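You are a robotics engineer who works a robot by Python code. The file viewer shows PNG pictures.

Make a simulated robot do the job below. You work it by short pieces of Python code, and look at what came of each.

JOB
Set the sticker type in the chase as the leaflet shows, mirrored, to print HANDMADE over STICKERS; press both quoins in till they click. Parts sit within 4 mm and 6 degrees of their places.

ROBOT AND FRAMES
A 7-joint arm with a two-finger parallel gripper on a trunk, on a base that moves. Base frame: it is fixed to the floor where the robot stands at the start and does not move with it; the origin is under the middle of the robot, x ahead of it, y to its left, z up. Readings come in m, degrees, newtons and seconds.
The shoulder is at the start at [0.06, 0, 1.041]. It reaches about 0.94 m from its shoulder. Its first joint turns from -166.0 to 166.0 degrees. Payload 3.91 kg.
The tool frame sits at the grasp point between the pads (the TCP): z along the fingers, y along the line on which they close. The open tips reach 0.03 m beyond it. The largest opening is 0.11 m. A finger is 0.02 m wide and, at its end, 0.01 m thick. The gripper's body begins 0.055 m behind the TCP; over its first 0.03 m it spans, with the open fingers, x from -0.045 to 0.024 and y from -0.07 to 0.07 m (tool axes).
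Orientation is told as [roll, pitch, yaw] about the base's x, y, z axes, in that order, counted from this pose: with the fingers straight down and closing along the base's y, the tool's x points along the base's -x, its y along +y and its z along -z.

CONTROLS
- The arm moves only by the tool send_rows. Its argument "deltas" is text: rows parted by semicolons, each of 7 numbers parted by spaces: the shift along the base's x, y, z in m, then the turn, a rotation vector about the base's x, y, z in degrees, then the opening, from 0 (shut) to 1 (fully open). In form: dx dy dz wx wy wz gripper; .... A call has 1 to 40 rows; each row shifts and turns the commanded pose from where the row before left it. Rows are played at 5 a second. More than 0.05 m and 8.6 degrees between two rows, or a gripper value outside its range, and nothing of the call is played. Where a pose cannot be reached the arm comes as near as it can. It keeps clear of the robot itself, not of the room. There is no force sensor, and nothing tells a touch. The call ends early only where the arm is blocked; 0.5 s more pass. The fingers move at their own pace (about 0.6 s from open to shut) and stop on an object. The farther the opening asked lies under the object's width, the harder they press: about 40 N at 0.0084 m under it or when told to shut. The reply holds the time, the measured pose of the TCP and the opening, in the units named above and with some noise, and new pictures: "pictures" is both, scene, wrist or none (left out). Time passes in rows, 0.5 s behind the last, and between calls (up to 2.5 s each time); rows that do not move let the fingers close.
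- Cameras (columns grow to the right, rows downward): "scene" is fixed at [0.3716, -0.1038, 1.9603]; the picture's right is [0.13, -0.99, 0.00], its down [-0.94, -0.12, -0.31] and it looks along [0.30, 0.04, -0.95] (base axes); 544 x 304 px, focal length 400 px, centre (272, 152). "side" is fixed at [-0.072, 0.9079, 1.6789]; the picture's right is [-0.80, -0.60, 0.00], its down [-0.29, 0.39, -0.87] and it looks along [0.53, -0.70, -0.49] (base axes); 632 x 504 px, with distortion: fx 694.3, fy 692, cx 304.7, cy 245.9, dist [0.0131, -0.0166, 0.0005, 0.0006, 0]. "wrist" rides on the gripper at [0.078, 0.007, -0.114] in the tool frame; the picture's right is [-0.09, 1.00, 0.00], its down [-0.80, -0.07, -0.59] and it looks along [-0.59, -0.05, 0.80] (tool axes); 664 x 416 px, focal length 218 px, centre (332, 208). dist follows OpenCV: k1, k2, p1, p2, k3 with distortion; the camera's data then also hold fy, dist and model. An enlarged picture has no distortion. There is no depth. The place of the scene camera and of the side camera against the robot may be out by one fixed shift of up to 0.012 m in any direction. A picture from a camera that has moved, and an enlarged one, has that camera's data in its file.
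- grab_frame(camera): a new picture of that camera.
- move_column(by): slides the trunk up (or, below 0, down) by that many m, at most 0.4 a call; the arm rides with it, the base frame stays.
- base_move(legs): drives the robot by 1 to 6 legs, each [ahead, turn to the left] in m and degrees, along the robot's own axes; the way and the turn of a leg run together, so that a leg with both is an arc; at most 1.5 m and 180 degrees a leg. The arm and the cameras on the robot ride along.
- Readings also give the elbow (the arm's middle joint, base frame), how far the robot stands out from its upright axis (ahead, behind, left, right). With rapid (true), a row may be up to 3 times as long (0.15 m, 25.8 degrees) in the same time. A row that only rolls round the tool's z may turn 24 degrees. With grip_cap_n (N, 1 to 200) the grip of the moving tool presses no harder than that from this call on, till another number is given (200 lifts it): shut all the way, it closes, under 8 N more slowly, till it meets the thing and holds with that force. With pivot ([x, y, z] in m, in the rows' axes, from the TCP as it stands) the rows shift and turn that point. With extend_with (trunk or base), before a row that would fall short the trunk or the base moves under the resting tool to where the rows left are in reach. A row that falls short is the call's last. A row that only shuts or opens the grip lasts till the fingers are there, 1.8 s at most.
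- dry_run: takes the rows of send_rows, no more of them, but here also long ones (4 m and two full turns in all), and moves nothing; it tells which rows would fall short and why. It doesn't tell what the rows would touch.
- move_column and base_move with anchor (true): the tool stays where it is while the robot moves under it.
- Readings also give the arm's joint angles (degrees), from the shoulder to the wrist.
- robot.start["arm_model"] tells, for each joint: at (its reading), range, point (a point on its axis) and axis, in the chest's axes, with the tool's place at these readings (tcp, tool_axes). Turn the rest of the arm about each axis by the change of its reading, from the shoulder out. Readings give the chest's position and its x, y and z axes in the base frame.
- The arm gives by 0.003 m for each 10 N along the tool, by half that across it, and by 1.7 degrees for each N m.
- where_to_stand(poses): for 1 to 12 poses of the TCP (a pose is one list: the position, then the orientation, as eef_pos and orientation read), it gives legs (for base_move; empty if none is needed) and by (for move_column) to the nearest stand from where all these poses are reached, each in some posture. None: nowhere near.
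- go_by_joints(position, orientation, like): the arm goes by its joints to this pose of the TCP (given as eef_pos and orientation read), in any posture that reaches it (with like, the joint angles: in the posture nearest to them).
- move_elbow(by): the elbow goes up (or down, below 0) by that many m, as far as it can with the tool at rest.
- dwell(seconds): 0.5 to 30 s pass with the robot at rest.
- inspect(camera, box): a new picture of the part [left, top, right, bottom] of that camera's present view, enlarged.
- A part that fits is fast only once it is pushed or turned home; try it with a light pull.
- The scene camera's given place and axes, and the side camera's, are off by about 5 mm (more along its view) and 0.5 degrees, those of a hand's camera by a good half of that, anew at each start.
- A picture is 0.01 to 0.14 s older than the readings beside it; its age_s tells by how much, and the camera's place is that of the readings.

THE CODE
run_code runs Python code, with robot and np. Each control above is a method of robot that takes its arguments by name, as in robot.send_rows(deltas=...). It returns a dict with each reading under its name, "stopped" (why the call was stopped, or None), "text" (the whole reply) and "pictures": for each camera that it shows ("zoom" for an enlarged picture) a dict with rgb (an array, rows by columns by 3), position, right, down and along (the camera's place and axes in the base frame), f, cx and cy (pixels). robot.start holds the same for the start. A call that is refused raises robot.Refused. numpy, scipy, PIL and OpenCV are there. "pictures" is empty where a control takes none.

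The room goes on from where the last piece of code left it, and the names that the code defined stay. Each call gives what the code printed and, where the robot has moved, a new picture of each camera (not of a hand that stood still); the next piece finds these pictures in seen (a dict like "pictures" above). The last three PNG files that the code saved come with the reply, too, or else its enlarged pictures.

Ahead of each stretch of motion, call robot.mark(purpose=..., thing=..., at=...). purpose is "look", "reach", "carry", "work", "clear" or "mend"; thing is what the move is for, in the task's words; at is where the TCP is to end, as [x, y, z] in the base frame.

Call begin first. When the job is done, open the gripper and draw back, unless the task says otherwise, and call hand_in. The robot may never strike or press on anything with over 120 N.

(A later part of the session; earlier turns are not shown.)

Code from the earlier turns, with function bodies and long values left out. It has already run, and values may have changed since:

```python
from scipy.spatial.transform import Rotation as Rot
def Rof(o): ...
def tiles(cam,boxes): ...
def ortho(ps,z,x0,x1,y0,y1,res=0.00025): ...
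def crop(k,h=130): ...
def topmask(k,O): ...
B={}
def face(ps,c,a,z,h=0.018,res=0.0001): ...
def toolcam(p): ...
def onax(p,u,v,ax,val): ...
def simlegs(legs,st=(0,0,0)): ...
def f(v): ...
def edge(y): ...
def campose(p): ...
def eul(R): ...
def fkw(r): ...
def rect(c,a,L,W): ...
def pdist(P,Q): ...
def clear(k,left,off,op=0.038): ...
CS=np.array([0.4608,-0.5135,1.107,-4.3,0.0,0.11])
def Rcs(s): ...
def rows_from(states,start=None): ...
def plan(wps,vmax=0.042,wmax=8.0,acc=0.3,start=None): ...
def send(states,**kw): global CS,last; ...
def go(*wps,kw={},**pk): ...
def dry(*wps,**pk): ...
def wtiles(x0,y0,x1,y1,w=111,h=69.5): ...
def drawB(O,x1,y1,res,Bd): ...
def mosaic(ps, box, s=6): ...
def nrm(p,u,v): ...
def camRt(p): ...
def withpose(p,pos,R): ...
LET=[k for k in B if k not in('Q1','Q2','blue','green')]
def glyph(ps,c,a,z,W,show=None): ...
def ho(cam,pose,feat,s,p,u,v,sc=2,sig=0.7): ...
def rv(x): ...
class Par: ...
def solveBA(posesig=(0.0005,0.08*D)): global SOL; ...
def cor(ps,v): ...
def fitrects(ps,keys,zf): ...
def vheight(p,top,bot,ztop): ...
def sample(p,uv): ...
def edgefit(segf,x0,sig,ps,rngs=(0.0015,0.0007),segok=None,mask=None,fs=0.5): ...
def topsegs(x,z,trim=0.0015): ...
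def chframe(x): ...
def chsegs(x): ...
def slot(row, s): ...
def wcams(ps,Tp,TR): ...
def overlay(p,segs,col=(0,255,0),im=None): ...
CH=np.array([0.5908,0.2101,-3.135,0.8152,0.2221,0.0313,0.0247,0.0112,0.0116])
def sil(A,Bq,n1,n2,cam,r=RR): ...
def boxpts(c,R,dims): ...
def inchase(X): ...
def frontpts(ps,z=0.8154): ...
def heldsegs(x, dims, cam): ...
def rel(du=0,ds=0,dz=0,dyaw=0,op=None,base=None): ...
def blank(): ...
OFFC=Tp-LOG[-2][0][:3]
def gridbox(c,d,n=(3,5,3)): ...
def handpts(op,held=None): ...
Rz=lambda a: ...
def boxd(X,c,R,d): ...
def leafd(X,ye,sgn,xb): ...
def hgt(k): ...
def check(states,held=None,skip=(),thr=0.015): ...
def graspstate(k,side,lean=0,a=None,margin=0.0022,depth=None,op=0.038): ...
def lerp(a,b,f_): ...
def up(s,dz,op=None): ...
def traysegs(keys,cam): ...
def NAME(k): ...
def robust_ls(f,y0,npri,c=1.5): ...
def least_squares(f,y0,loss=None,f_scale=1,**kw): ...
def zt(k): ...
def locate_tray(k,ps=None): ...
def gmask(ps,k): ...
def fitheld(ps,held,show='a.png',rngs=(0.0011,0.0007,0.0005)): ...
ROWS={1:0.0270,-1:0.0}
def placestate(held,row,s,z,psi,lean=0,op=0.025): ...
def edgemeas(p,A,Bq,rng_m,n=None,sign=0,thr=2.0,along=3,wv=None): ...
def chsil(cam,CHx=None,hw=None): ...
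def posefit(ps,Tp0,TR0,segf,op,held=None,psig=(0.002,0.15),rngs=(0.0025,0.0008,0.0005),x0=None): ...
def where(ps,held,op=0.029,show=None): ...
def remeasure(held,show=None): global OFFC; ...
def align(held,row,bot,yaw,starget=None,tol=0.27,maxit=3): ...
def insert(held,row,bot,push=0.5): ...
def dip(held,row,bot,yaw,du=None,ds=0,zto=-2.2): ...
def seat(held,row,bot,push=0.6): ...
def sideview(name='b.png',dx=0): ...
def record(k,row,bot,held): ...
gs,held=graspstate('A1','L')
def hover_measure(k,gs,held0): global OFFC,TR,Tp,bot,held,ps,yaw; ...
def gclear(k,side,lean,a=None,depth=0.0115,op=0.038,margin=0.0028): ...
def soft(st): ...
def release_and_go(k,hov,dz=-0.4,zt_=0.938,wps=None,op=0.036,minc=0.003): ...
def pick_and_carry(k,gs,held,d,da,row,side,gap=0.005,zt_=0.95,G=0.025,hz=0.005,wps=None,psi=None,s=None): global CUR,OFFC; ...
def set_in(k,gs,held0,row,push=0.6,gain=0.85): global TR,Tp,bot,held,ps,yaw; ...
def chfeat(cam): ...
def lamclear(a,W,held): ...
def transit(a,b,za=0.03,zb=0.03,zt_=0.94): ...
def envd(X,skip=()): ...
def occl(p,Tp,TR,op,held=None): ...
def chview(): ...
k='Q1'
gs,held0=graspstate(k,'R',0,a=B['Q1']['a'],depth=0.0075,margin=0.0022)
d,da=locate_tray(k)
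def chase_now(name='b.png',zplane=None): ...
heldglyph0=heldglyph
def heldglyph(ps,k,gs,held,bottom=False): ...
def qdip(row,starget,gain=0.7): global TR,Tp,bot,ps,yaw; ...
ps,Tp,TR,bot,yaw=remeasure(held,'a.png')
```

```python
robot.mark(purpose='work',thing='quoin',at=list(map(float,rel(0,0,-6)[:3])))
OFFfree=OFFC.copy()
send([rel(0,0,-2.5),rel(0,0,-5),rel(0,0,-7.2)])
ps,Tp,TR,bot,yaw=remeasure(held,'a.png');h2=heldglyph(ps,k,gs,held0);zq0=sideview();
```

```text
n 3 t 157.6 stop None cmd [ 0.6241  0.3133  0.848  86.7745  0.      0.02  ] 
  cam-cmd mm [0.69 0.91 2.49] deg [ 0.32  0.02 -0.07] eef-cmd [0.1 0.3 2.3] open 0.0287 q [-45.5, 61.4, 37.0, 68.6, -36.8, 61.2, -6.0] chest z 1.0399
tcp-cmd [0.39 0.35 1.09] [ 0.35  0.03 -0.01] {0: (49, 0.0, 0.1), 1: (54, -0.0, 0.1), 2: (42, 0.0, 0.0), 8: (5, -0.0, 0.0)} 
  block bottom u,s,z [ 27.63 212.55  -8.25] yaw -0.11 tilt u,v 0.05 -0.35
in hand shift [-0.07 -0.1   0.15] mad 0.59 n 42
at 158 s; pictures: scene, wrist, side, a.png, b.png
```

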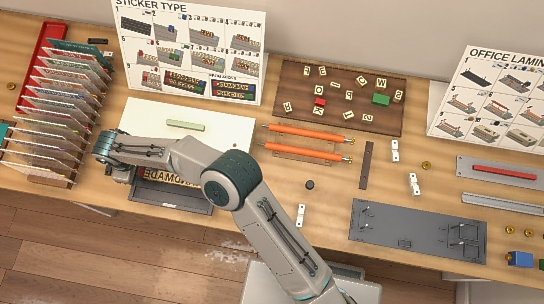

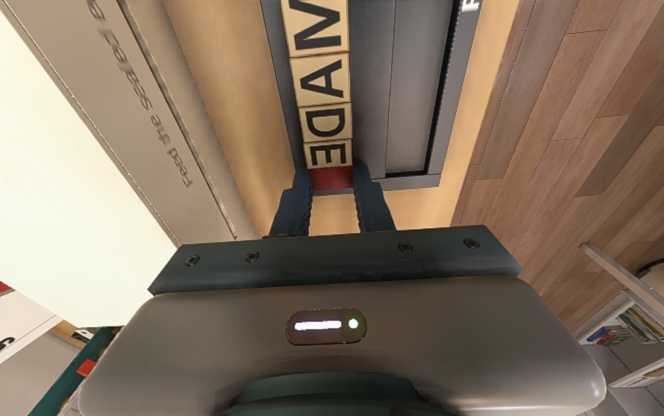

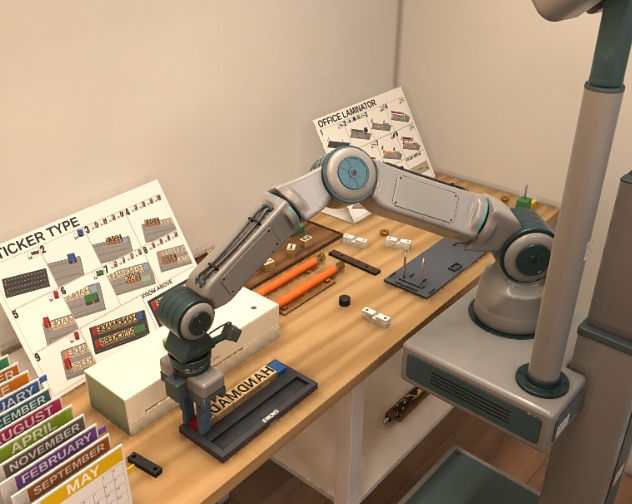

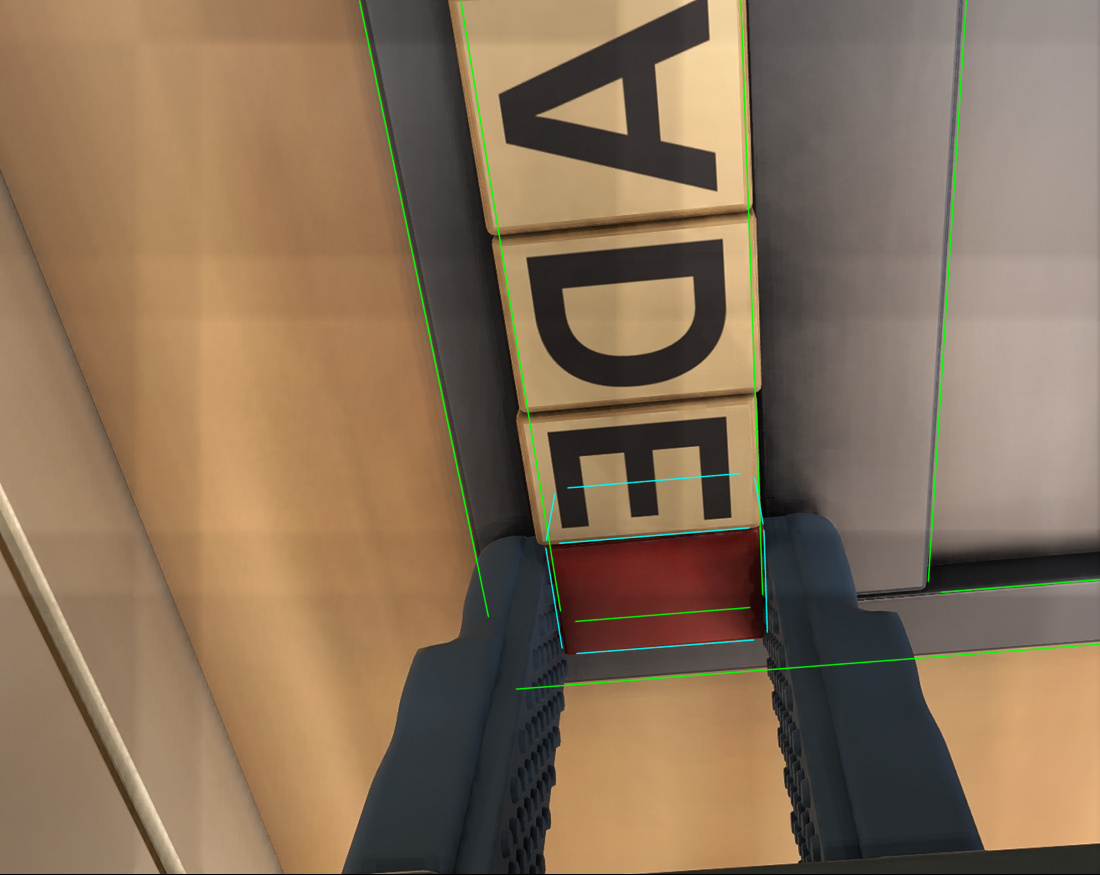

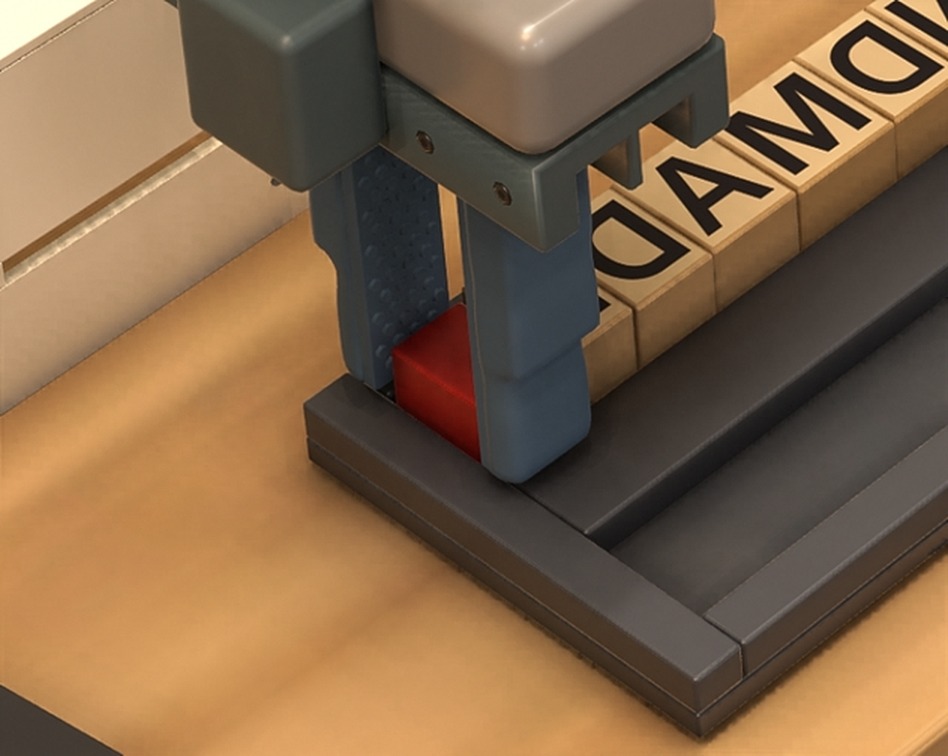

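```python
def zmeasure(zguess=None):
    # pose under load: start from the last measured pose
    global OFFC,ps,Tp,TR,bot,yaw
    OFFC=Tp-CS[:3] if zguess is None else Tp+[0,0,zguess]-CS[:3]
    ps,Tp,TR,bot,yaw=remeasure(held,'a.png')
home=CS.copy()
send([rel(0,0,-3),rel(0,0,-6),rel(0,0,-8),rel(0,0,-8)])
zmeasure();h2=heldglyph(ps,k,gs,held0);sideview();
```

```text
n 4 t 158.4 stop None cmd [ 0.6241  0.3133  0.84   86.7745  0.      0.02  ] 
  cam-cmd mm [1.43 1.68 8.23] deg [ 0.1  -0.16 -0.06] eef-cmd [1.  1.2 9.9] open 0.0287 q [-45.8, 61.7, 36.7, 68.0, -37.0, 61.5, -6.0] chest z 1.0409
tcp-cmd [0.65 1.05 8.08] [ 0.14 -0.14  0.01] {0: (51, 0.0, 0.1), 1: (53, -0.0, 0.1), 2: (42, 0.0, 0.1), 8: (5, -0.1, 0.1)} 
  block bottom u,s,z [ 27.99 213.12  -9.25] yaw -0.09 tilt u,v -0.13 -0.14
in hand shift [-0.08 -0.12  0.17] mad 0.58 n 42
at 158 s; pictures: scene, wrist, side, a.png, b.png
```

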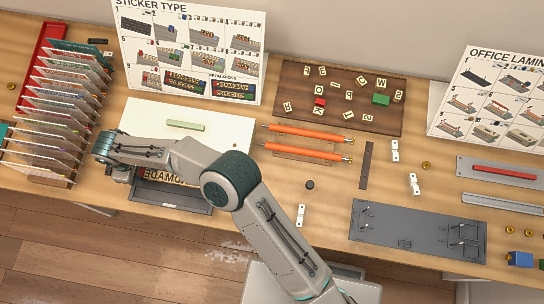

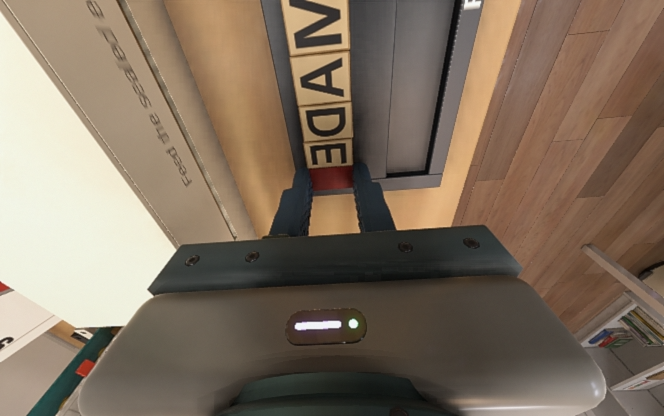

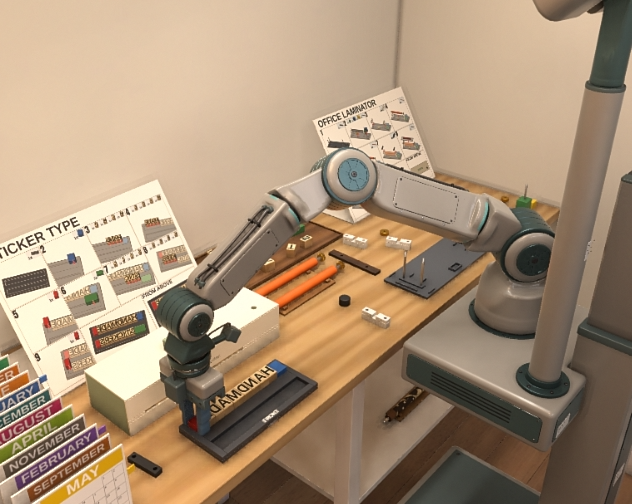

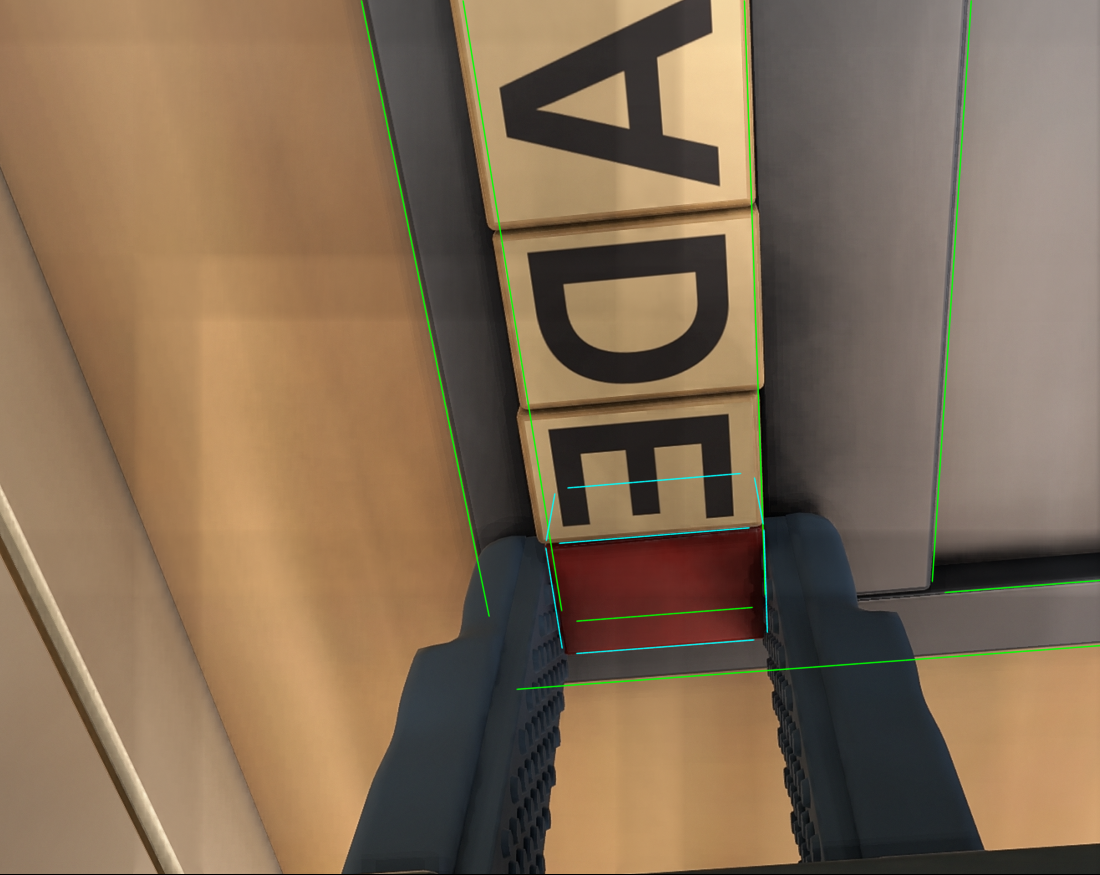

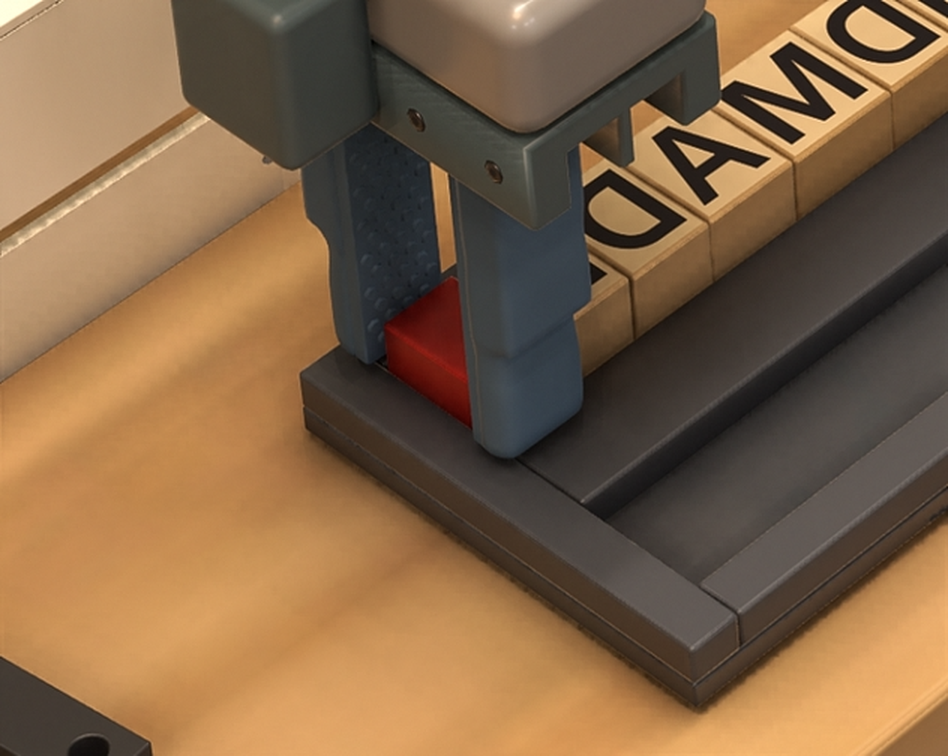

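```python
send([rel(0,0,3.5),rel(0,0,7),rel(0,0,9.3),rel(0,0,10.6),rel(0,0,10.6)])
zmeasure(0.0008);h2=heldglyph(ps,k,gs,held0);zq1=sideview();
```

```text
n 5 t 159.5 stop None cmd [ 0.6241  0.3133  0.8506 86.7745  0.      0.02  ] 
  cam-cmd mm [ 1.52  1.7  -2.43] deg [ 0.07 -0.11 -0.06] eef-cmd [ 1.   1.2 -0.7] open 0.0287 q [-45.8, 61.4, 36.7, 68.4, -36.8, 61.4, -6.0] chest z 1.0403
tcp-cmd [ 0.69  1.07 -2.5 ] [ 0.1  -0.1   0.01] {0: (51, 0.0, 0.1), 1: (54, -0.0, 0.1), 2: (42, 0.0, 0.1), 8: (5, -0.1, 0.1)} 
  block bottom u,s,z [ 27.99 213.12  -9.23] yaw -0.09 tilt u,v -0.09 -0.11
in hand shift [-0.07 -0.11  0.16] mad 0.58 n 42
at 160 s; pictures: scene, wrist, side, a.png, b.png
```

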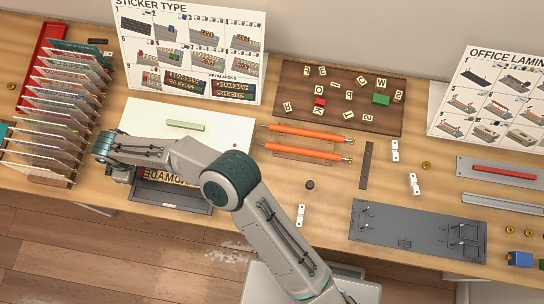

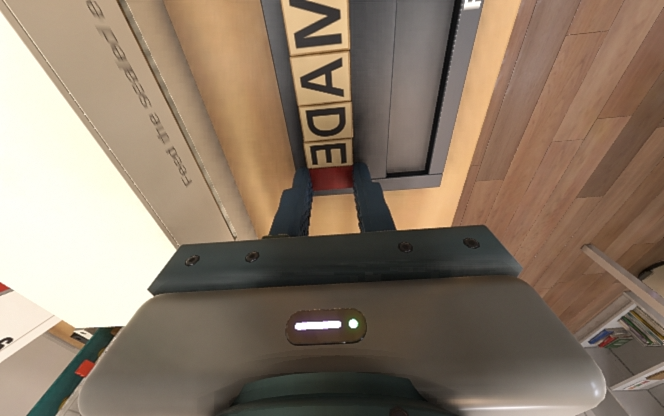

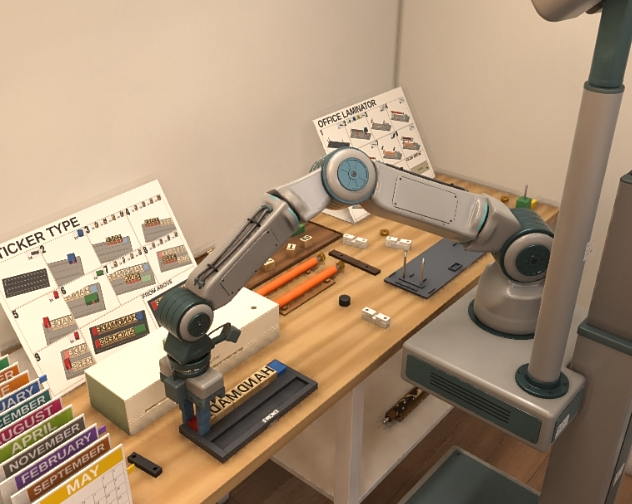

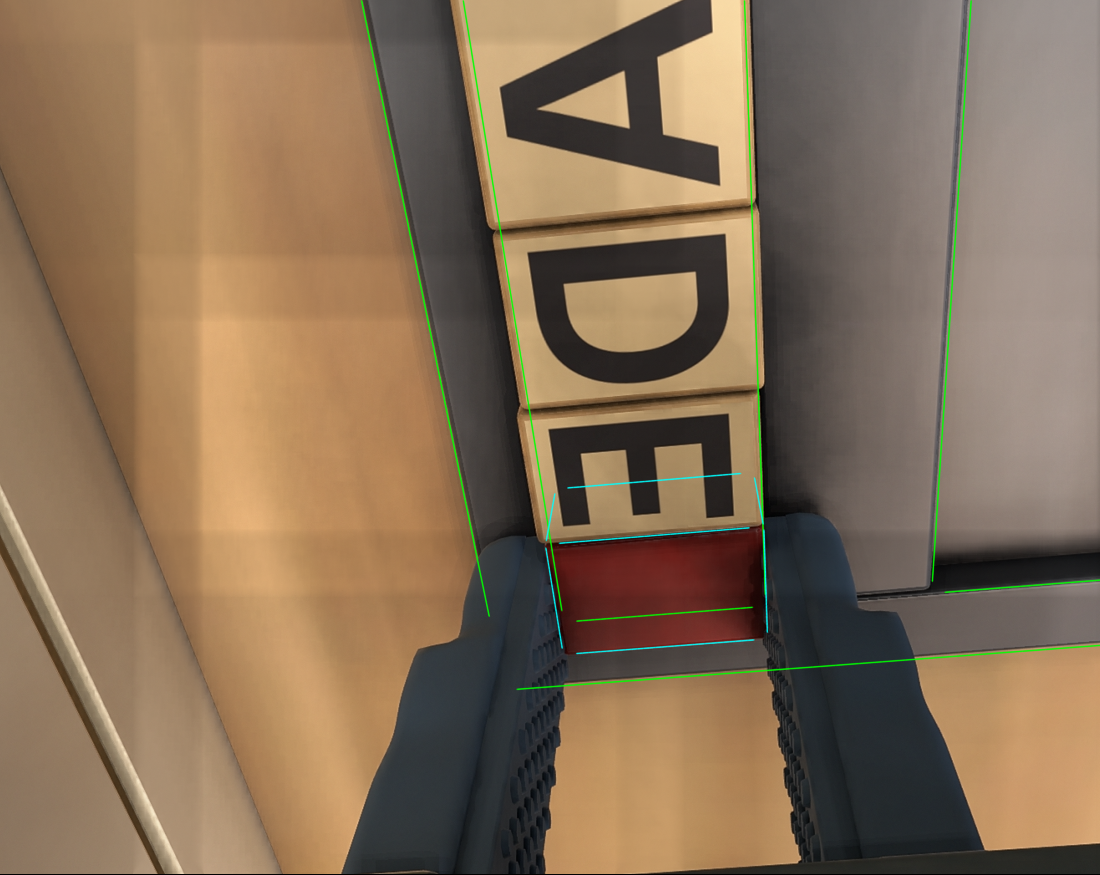

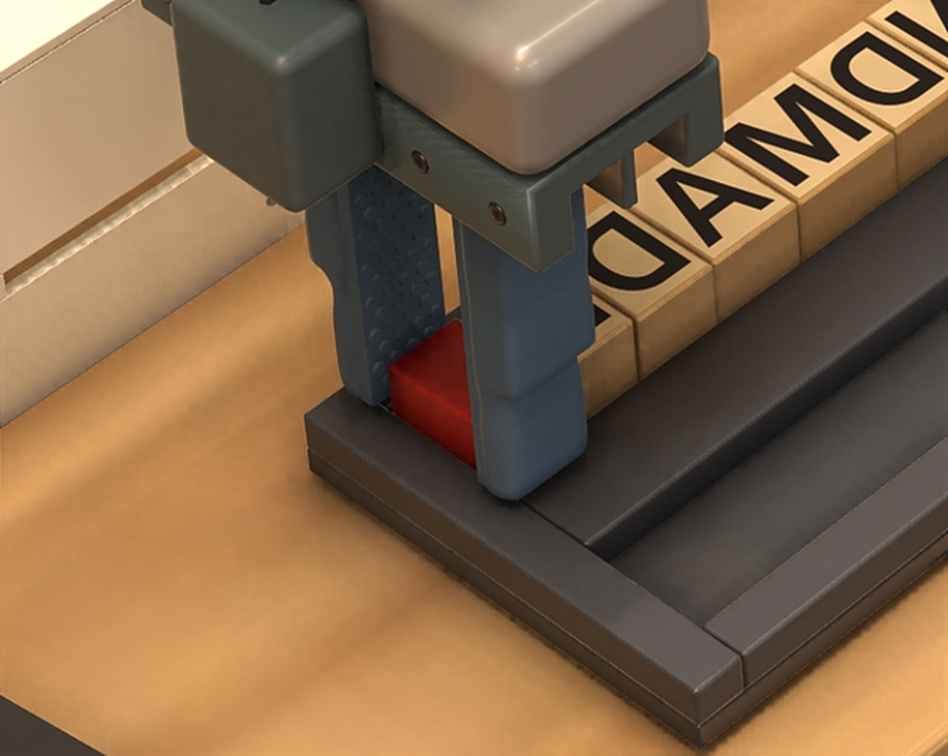

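```python
bot_q1=bot.copy();record('Q1',1,bot,held)
k='green';gs,held0=graspstate(k,'R',0,a=B[k]['a'],depth=0.0078);print(gs)
release_and_go(k,up(gs,0.02),dz=-2.0)
d,da=locate_tray(k)
```

```text
row 1 ends at 222.21
[ 0.9484 -0.3683  0.8467 81.9018  0.      0.038 ]
clear mm {'chase': 2.9, 'W': 11.5, 'green': 12.8}
n 1 t 160.5 stop None cmd [ 0.6241  0.3133  0.8486 86.7745  0.      0.036 ] 
  cam-cmd mm [ 0.51  0.25 -0.04] deg [ 0.04 -0.22 -0.03] eef-cmd [0.8 0.7 0.6] open 0.0357 q [-45.8, 61.4, 36.7, 68.5, -36.8, 61.3, -6.0] chest z 1.0405
n 26 t 166.1 stop None cmd [ 0.9484 -0.3683  0.8667 81.9018  0.      0.038 ] 
  cam-cmd mm [1.21 0.98 2.09] deg [ 0.14 -0.07 -0.05] eef-cmd [-0.3  0.3  1.7] open 0.0379 q [23.7, 61.1, 35.6, 64.6, -34.4, 64.1, -74.1] chest z 1.0415
green seen off by [-0.09 -1.17  0.  ] da -0.04 scale 0.996 q 0.205
at 166 s; pictures: scene, wrist, side, a.png
```

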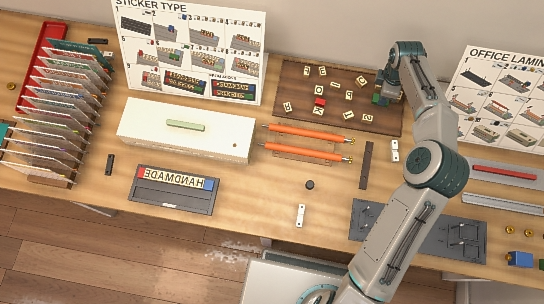

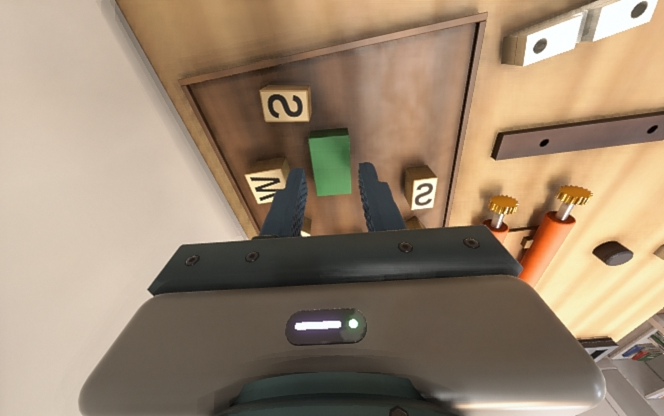

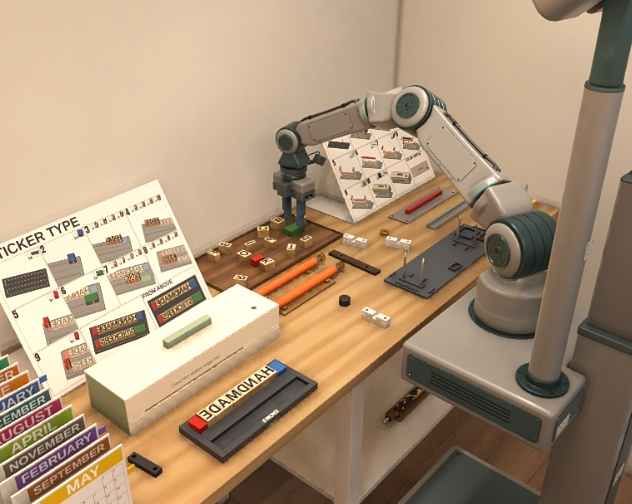

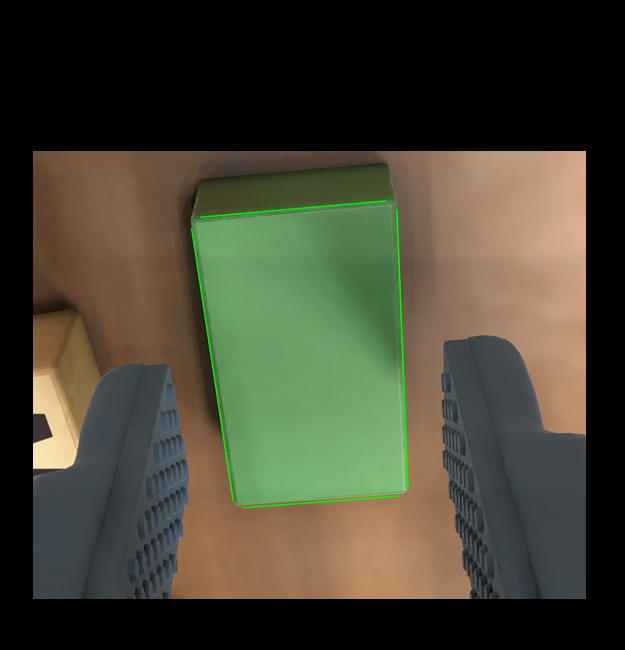

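```python
envd1=envd
def envd(X,skip=()):
    d=envd1(X,skip);d['row1']=float(boxd(X,np.r_[slot(1,0.111)[:2],0.819],Rz(CH[2]),(0.03,0.222,0.023)).min());return d
OFFC0=np.array([0.0006,0.0001,-0.0006])
pick_and_carry(k,gs,held0,d*0.5+[0,0,-0.0004],0,-1,'R',gap=0.004);hover_measure(k,gs,held0);sideview();
```

```text
clear mm {'W': 8.0}
clear mm {'chase': 5.6, 'S1': 12.2, 'W': 14.4}
n 7 t 167.8 stop None cmd [ 0.9485 -0.3691  0.8463 81.9018  0.      0.025 ] 
  cam-cmd mm [0.95 0.28 0.75] deg [ 0.11 -0.04 -0.17] eef-cmd [1.3 2.1 1.7] open 0.029 q [23.4, 62.7, 34.8, 64.8, -34.8, 62.3, -73.9] chest z 1.0416
n 24 t 173.0 stop None cmd [ 0.5582  0.1307  0.8625 86.7745  0.      0.025 ] 
  cam-cmd mm [-0.01  1.38  0.56] deg [ 0.27  0.06 -0.18] eef-cmd [0.  0.6 0.8] open 0.029 q [-29.6, 38.6, 38.8, 115.1, -37.9, 39.3, 1.8] chest z 1.0416
in hand shift [0.69 0.07 0.58] mad 1.01 n 56
tcp-cmd [ 0.14  0.66 -0.72] [ 0.19 -0.03 -0.18] {0: (69, -0.0, 0.1), 1: (12, 0.0, 0.1), 3: (102, -0.0, 0.1)} 
  block bottom u,s,z [-28.47  29.16   4.3 ] yaw -0.28 tilt u,v -0.02 -0.19
at 173 s; pictures: scene, wrist, side, a.png, b.png
```

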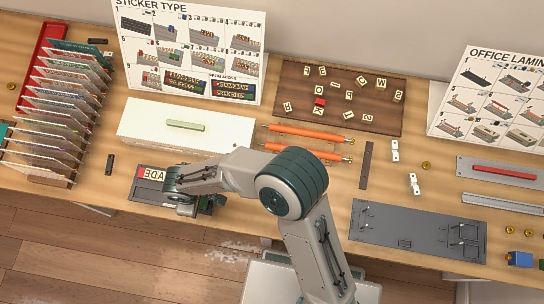

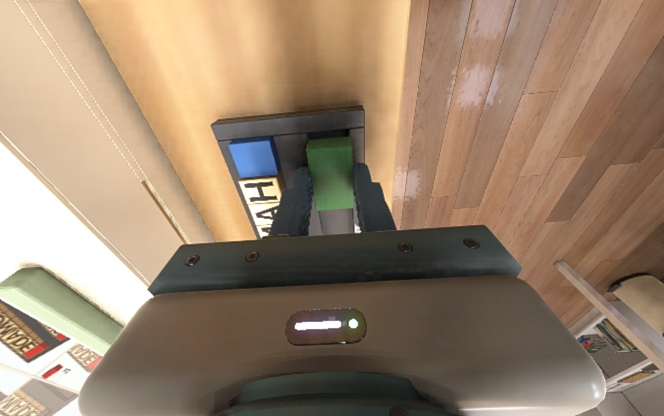

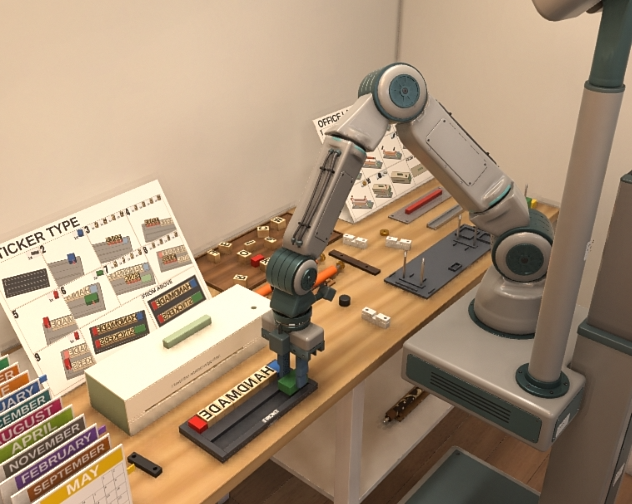

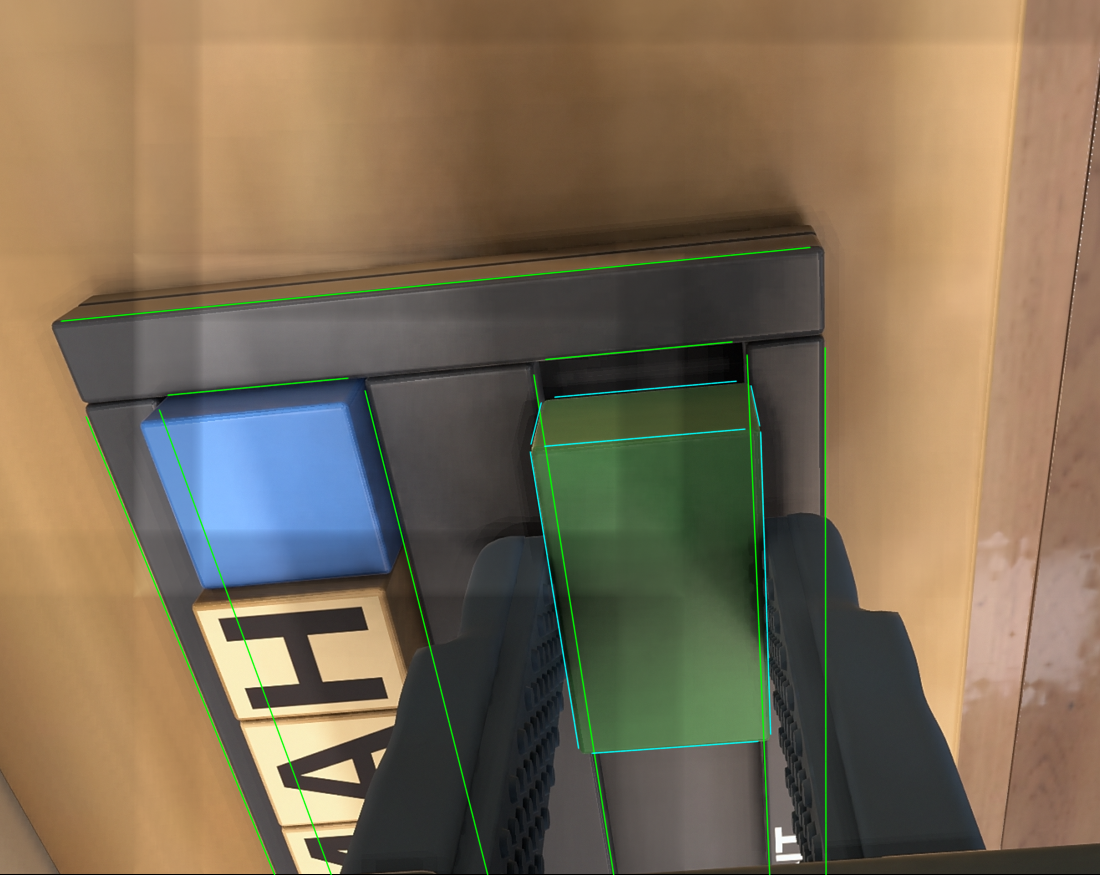

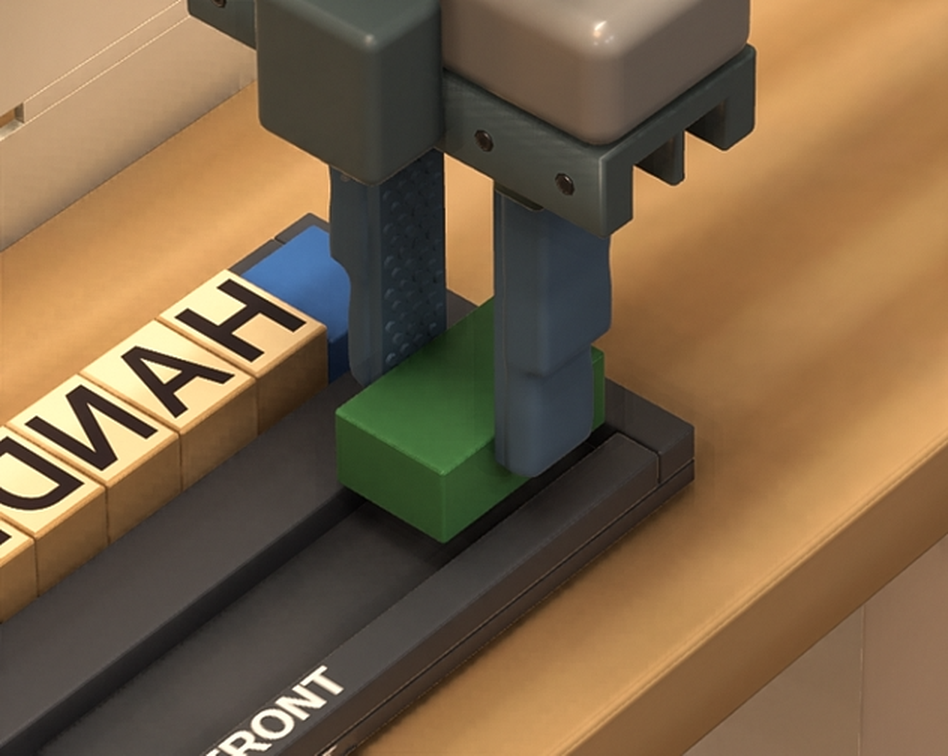

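```python
set_in(k,gs,held0,-1,gain=0.6,push=0.4)
```

```text
n 3 t 173.9 stop None cmd [ 0.5585  0.1307  0.856  87.0518  0.      0.025 ] 
  cam-cmd mm [ 1.8   1.11 -1.11] deg [0.23 0.08 0.05] eef-cmd [ 1.3  0.6 -0.3] open 0.029 q [-30.0, 39.5, 38.2, 115.0, -38.6, 38.7, 1.8] chest z 1.0416
tcp-cmd [ 0.88  1.03 -1.58] [ 0.11 -0.04 -0.  ] {0: (61, 0.0, 0.1), 1: (10, 0.0, 0.1), 3: (83, 0.0, 0.1)} 
  block bottom u,s,z [-27.46  29.51  -3.06] yaw 0.17 tilt u,v -0.04 -0.11
n 3 t 174.8 stop None cmd [ 0.5579  0.1259  0.8515 87.0518  0.      0.025 ] 
  cam-cmd mm [2.26 0.65 0.07] deg [ 0.45 -0.08  0.02] eef-cmd [1.  1.2 0.8] open 0.029 q [-29.9, 39.5, 37.7, 115.9, -39.2, 37.5, 2.1] chest z 1.0416
in hand shift [0.69 0.07 0.57] mad 0.87 n 57
tcp-cmd [ 0.93  1.57 -1.27] [ 0.2  -0.11  0.02] {0: (59, 0.0, 0.1), 1: (7, 0.0, 0.1), 3: (61, 0.0, 0.1)} 
  block bottom u,s,z [-27.75  25.39  -7.29] yaw 0.19 tilt u,v -0.09 -0.21
gap to the row 0.21
at 175 s; pictures: scene, wrist, side, a.png, b.png
```

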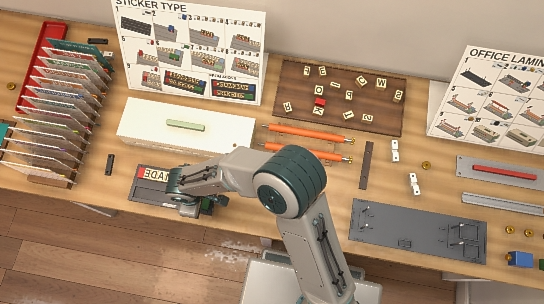

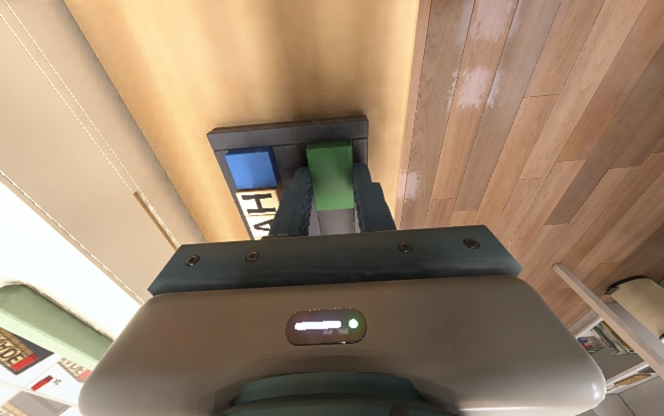

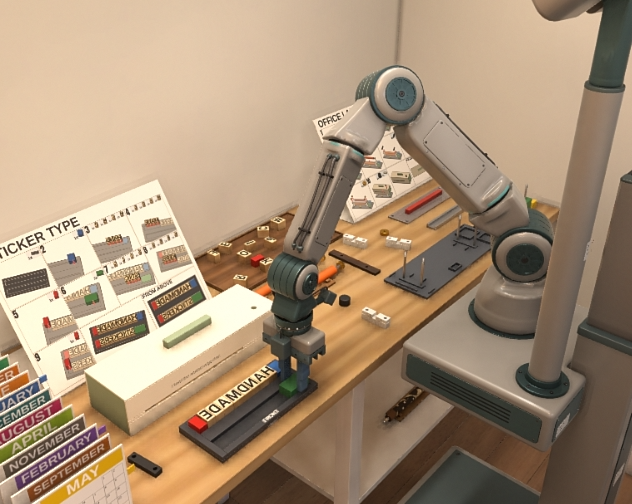

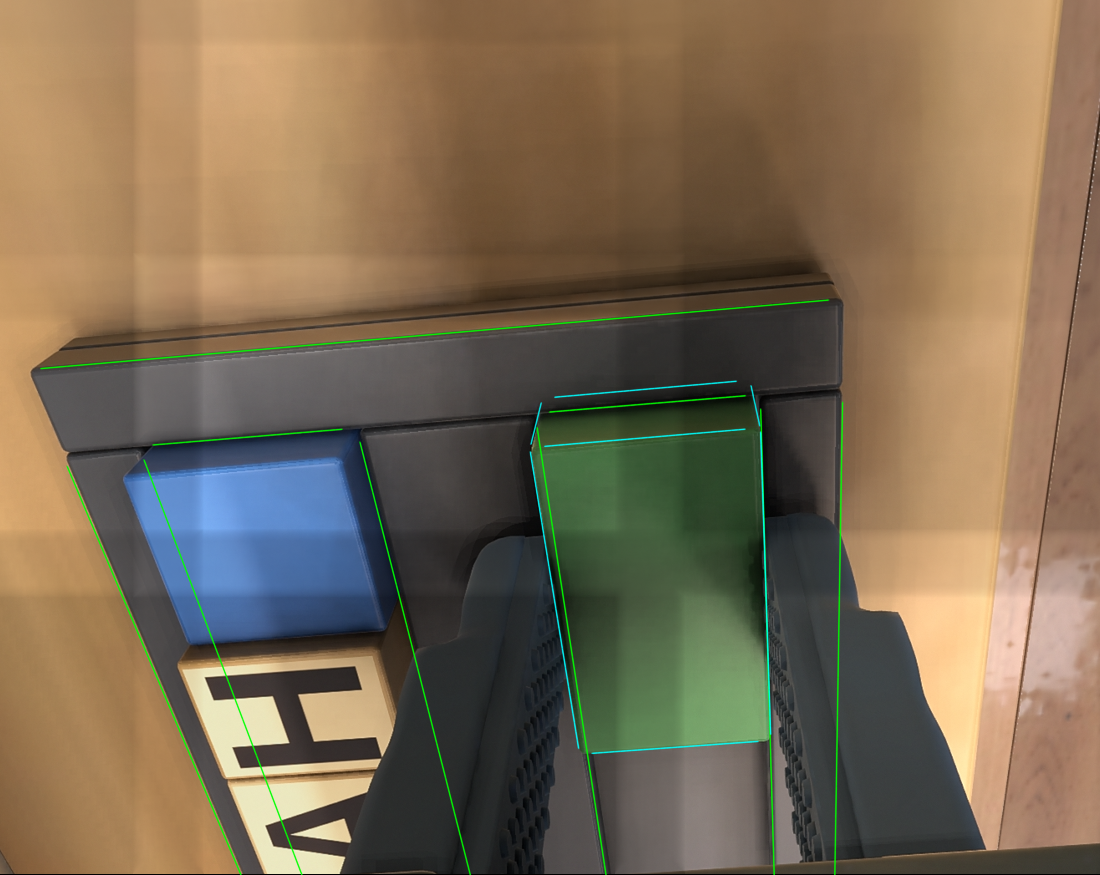

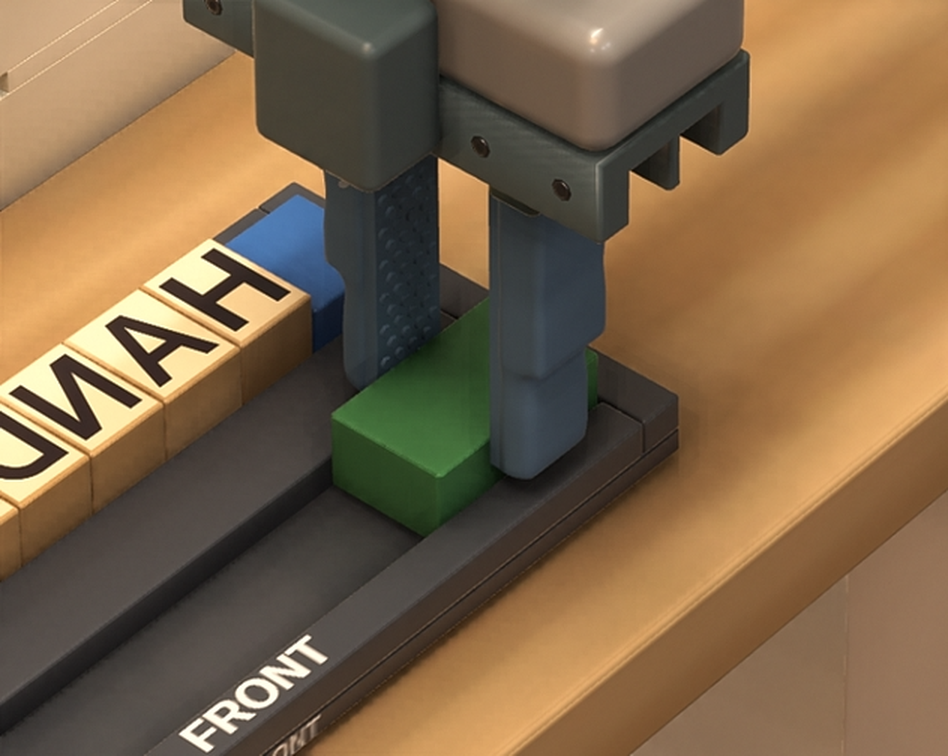

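```python
record('green',-1,bot,held)
OFFC0=np.array([0.0007,0.0006,-0.0009])
def cycle(k_,side,dz=-0.3,lean=0,a=None,op=0.038,margin=0.0025,depth=None,push=0.5,G=0.025):
    global k,gs,held0,d,da
    k=k_;gs,held0=graspstate(k,side,lean,a=a,op=op,margin=margin,depth=depth)
    release_and_go(k,up(gs,0.02),dz=dz,minc=0.005)
    d,da=locate_tray(k)
    assert np.linalg.norm(d)<0.003 and abs(da)<1.5
    pick_and_carry(k,gs,held0,d*0.55,da*0.6,-1,side,G=G);hover_measure(k,gs,held0);set_in(k,gs,held0,-1,gain=0.5,push=push)
cycle('S2','R',dz=-0.9)
```

```text
row -1 ends at 50.57
clear mm {'chase': 4.9, 'S2': 10.3, 'row1': 13.6}
n 1 t 175.4 stop None cmd [ 0.5579  0.1259  0.8506 87.0518  0.      0.036 ] 
  cam-cmd mm [1.84 0.38 0.45] deg [-0.08 -0.08 -0.05] eef-cmd [-0.1  0.1  1.3] open 0.0361 q [-30.3, 39.5, 37.5, 115.9, -39.3, 37.9, 2.3] chest z 1.0416
n 21 t 179.8 stop None cmd [ 0.8818 -0.3296  0.8681 -4.7035  0.      0.038 ] 
  cam-cmd mm [0.73 0.98 0.92] deg [-0.05  0.06  0.03] eef-cmd [1.6 0.5 0.9] open 0.0373 q [14.3, 46.9, 16.3, 86.0, -15.6, 49.6, 7.7] chest z 1.0413
S2 seen off by [-0.3  -1.18  0.  ] da 0.01 scale 0.995 q 1.000
clear mm {}
clear mm {'chase': 5.9}
n 7 t 181.6 stop None cmd [ 0.8818 -0.3304  0.8481 -4.7002  0.      0.025 ] 
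  cam-cmd mm [-0.1   0.83 -0.47] deg [-0.07  0.2  -0.  ] eef-cmd [ 0.5  1.8 -0.7] open 0.0291 q [14.0, 48.7, 15.7, 86.1, -16.0, 47.6, 7.8] chest z 1.0413
n 23 t 186.6 stop None cmd [ 0.5602  0.169   0.8641 86.7745  0.      0.025 ] 
  cam-cmd mm [ 1.44  1.4  -0.43] deg [ 0.21  0.05 -0.22] eef-cmd [ 1.2  0.5 -0.2] open 0.0291 q [-33.9, 41.6, 37.9, 108.1, -36.7, 42.9, 1.9] chest z 1.0413
in hand shift [-0.31  0.23  0.  ] da -2.81 scale 0.997 0.909 q 0.582
tcp-cmd [ 0.75  0.73 -0.79] [ 0.27 -0.01 -0.23] {0: (95, -0.0, 0.1), 1: (36, -0.0, 0.1), 3: (53, 0.0, 0.1)} 
  block bottom u,s,z [-27.97  65.62   5.1 ] yaw -0.33 tilt u,v 0.01 -0.27
n 3 t 187.7 stop None cmd [ 0.5602  0.169   0.8568 87.1081  0.      0.025 ] 
  cam-cmd mm [1.83 1.8  0.29] deg [ 0.21 -0.03 -0.12] eef-cmd [1.2 0.4 1.3] open 0.0291 q [-33.6, 42.8, 38.5, 108.1, -38.4, 42.7, 2.6] chest z 1.0411
tcp-cmd [ 1.25  1.19 -0.35] [ 0.25 -0.01 -0.07] {0: (88, -0.0, 0.1), 1: (35, 0.0, 0.1), 3: (49, 0.0, 0.1)} 
  block bottom u,s,z [-27.48  66.09  -1.76] yaw 0.16 tilt u,v 0.01 -0.25
n 3 t 188.8 stop None cmd [ 0.5595  0.1624  0.851  87.1081  0.      0.025 ] 
  cam-cmd mm [1.81 1.62 0.16] deg [ 0.13 -0.19 -0.15] eef-cmd [0.3 1.8 0.1] open 0.0291 q [-33.5, 42.7, 37.9, 109.4, -39.0, 41.4, 3.1] chest z 1.0411
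in hand shift [-0.22  0.22  0.  ] da 0.08 scale 0.996 1.002 q 0.999
tcp-cmd [ 0.77  1.73 -0.23] [ 0.23 -0.02 -0.08] {0: (79, -0.0, 0.0), 1: (30, 0.0, 0.1), 3: (93, 0.0, 0.0)} 
  block bottom u,s,z [-28.34  59.9   -7.48] yaw 0.16 tilt u,v -0.01 -0.24
gap to the row -0.08
at 189 s; pictures: scene, wrist, side, a.png, b.png
```

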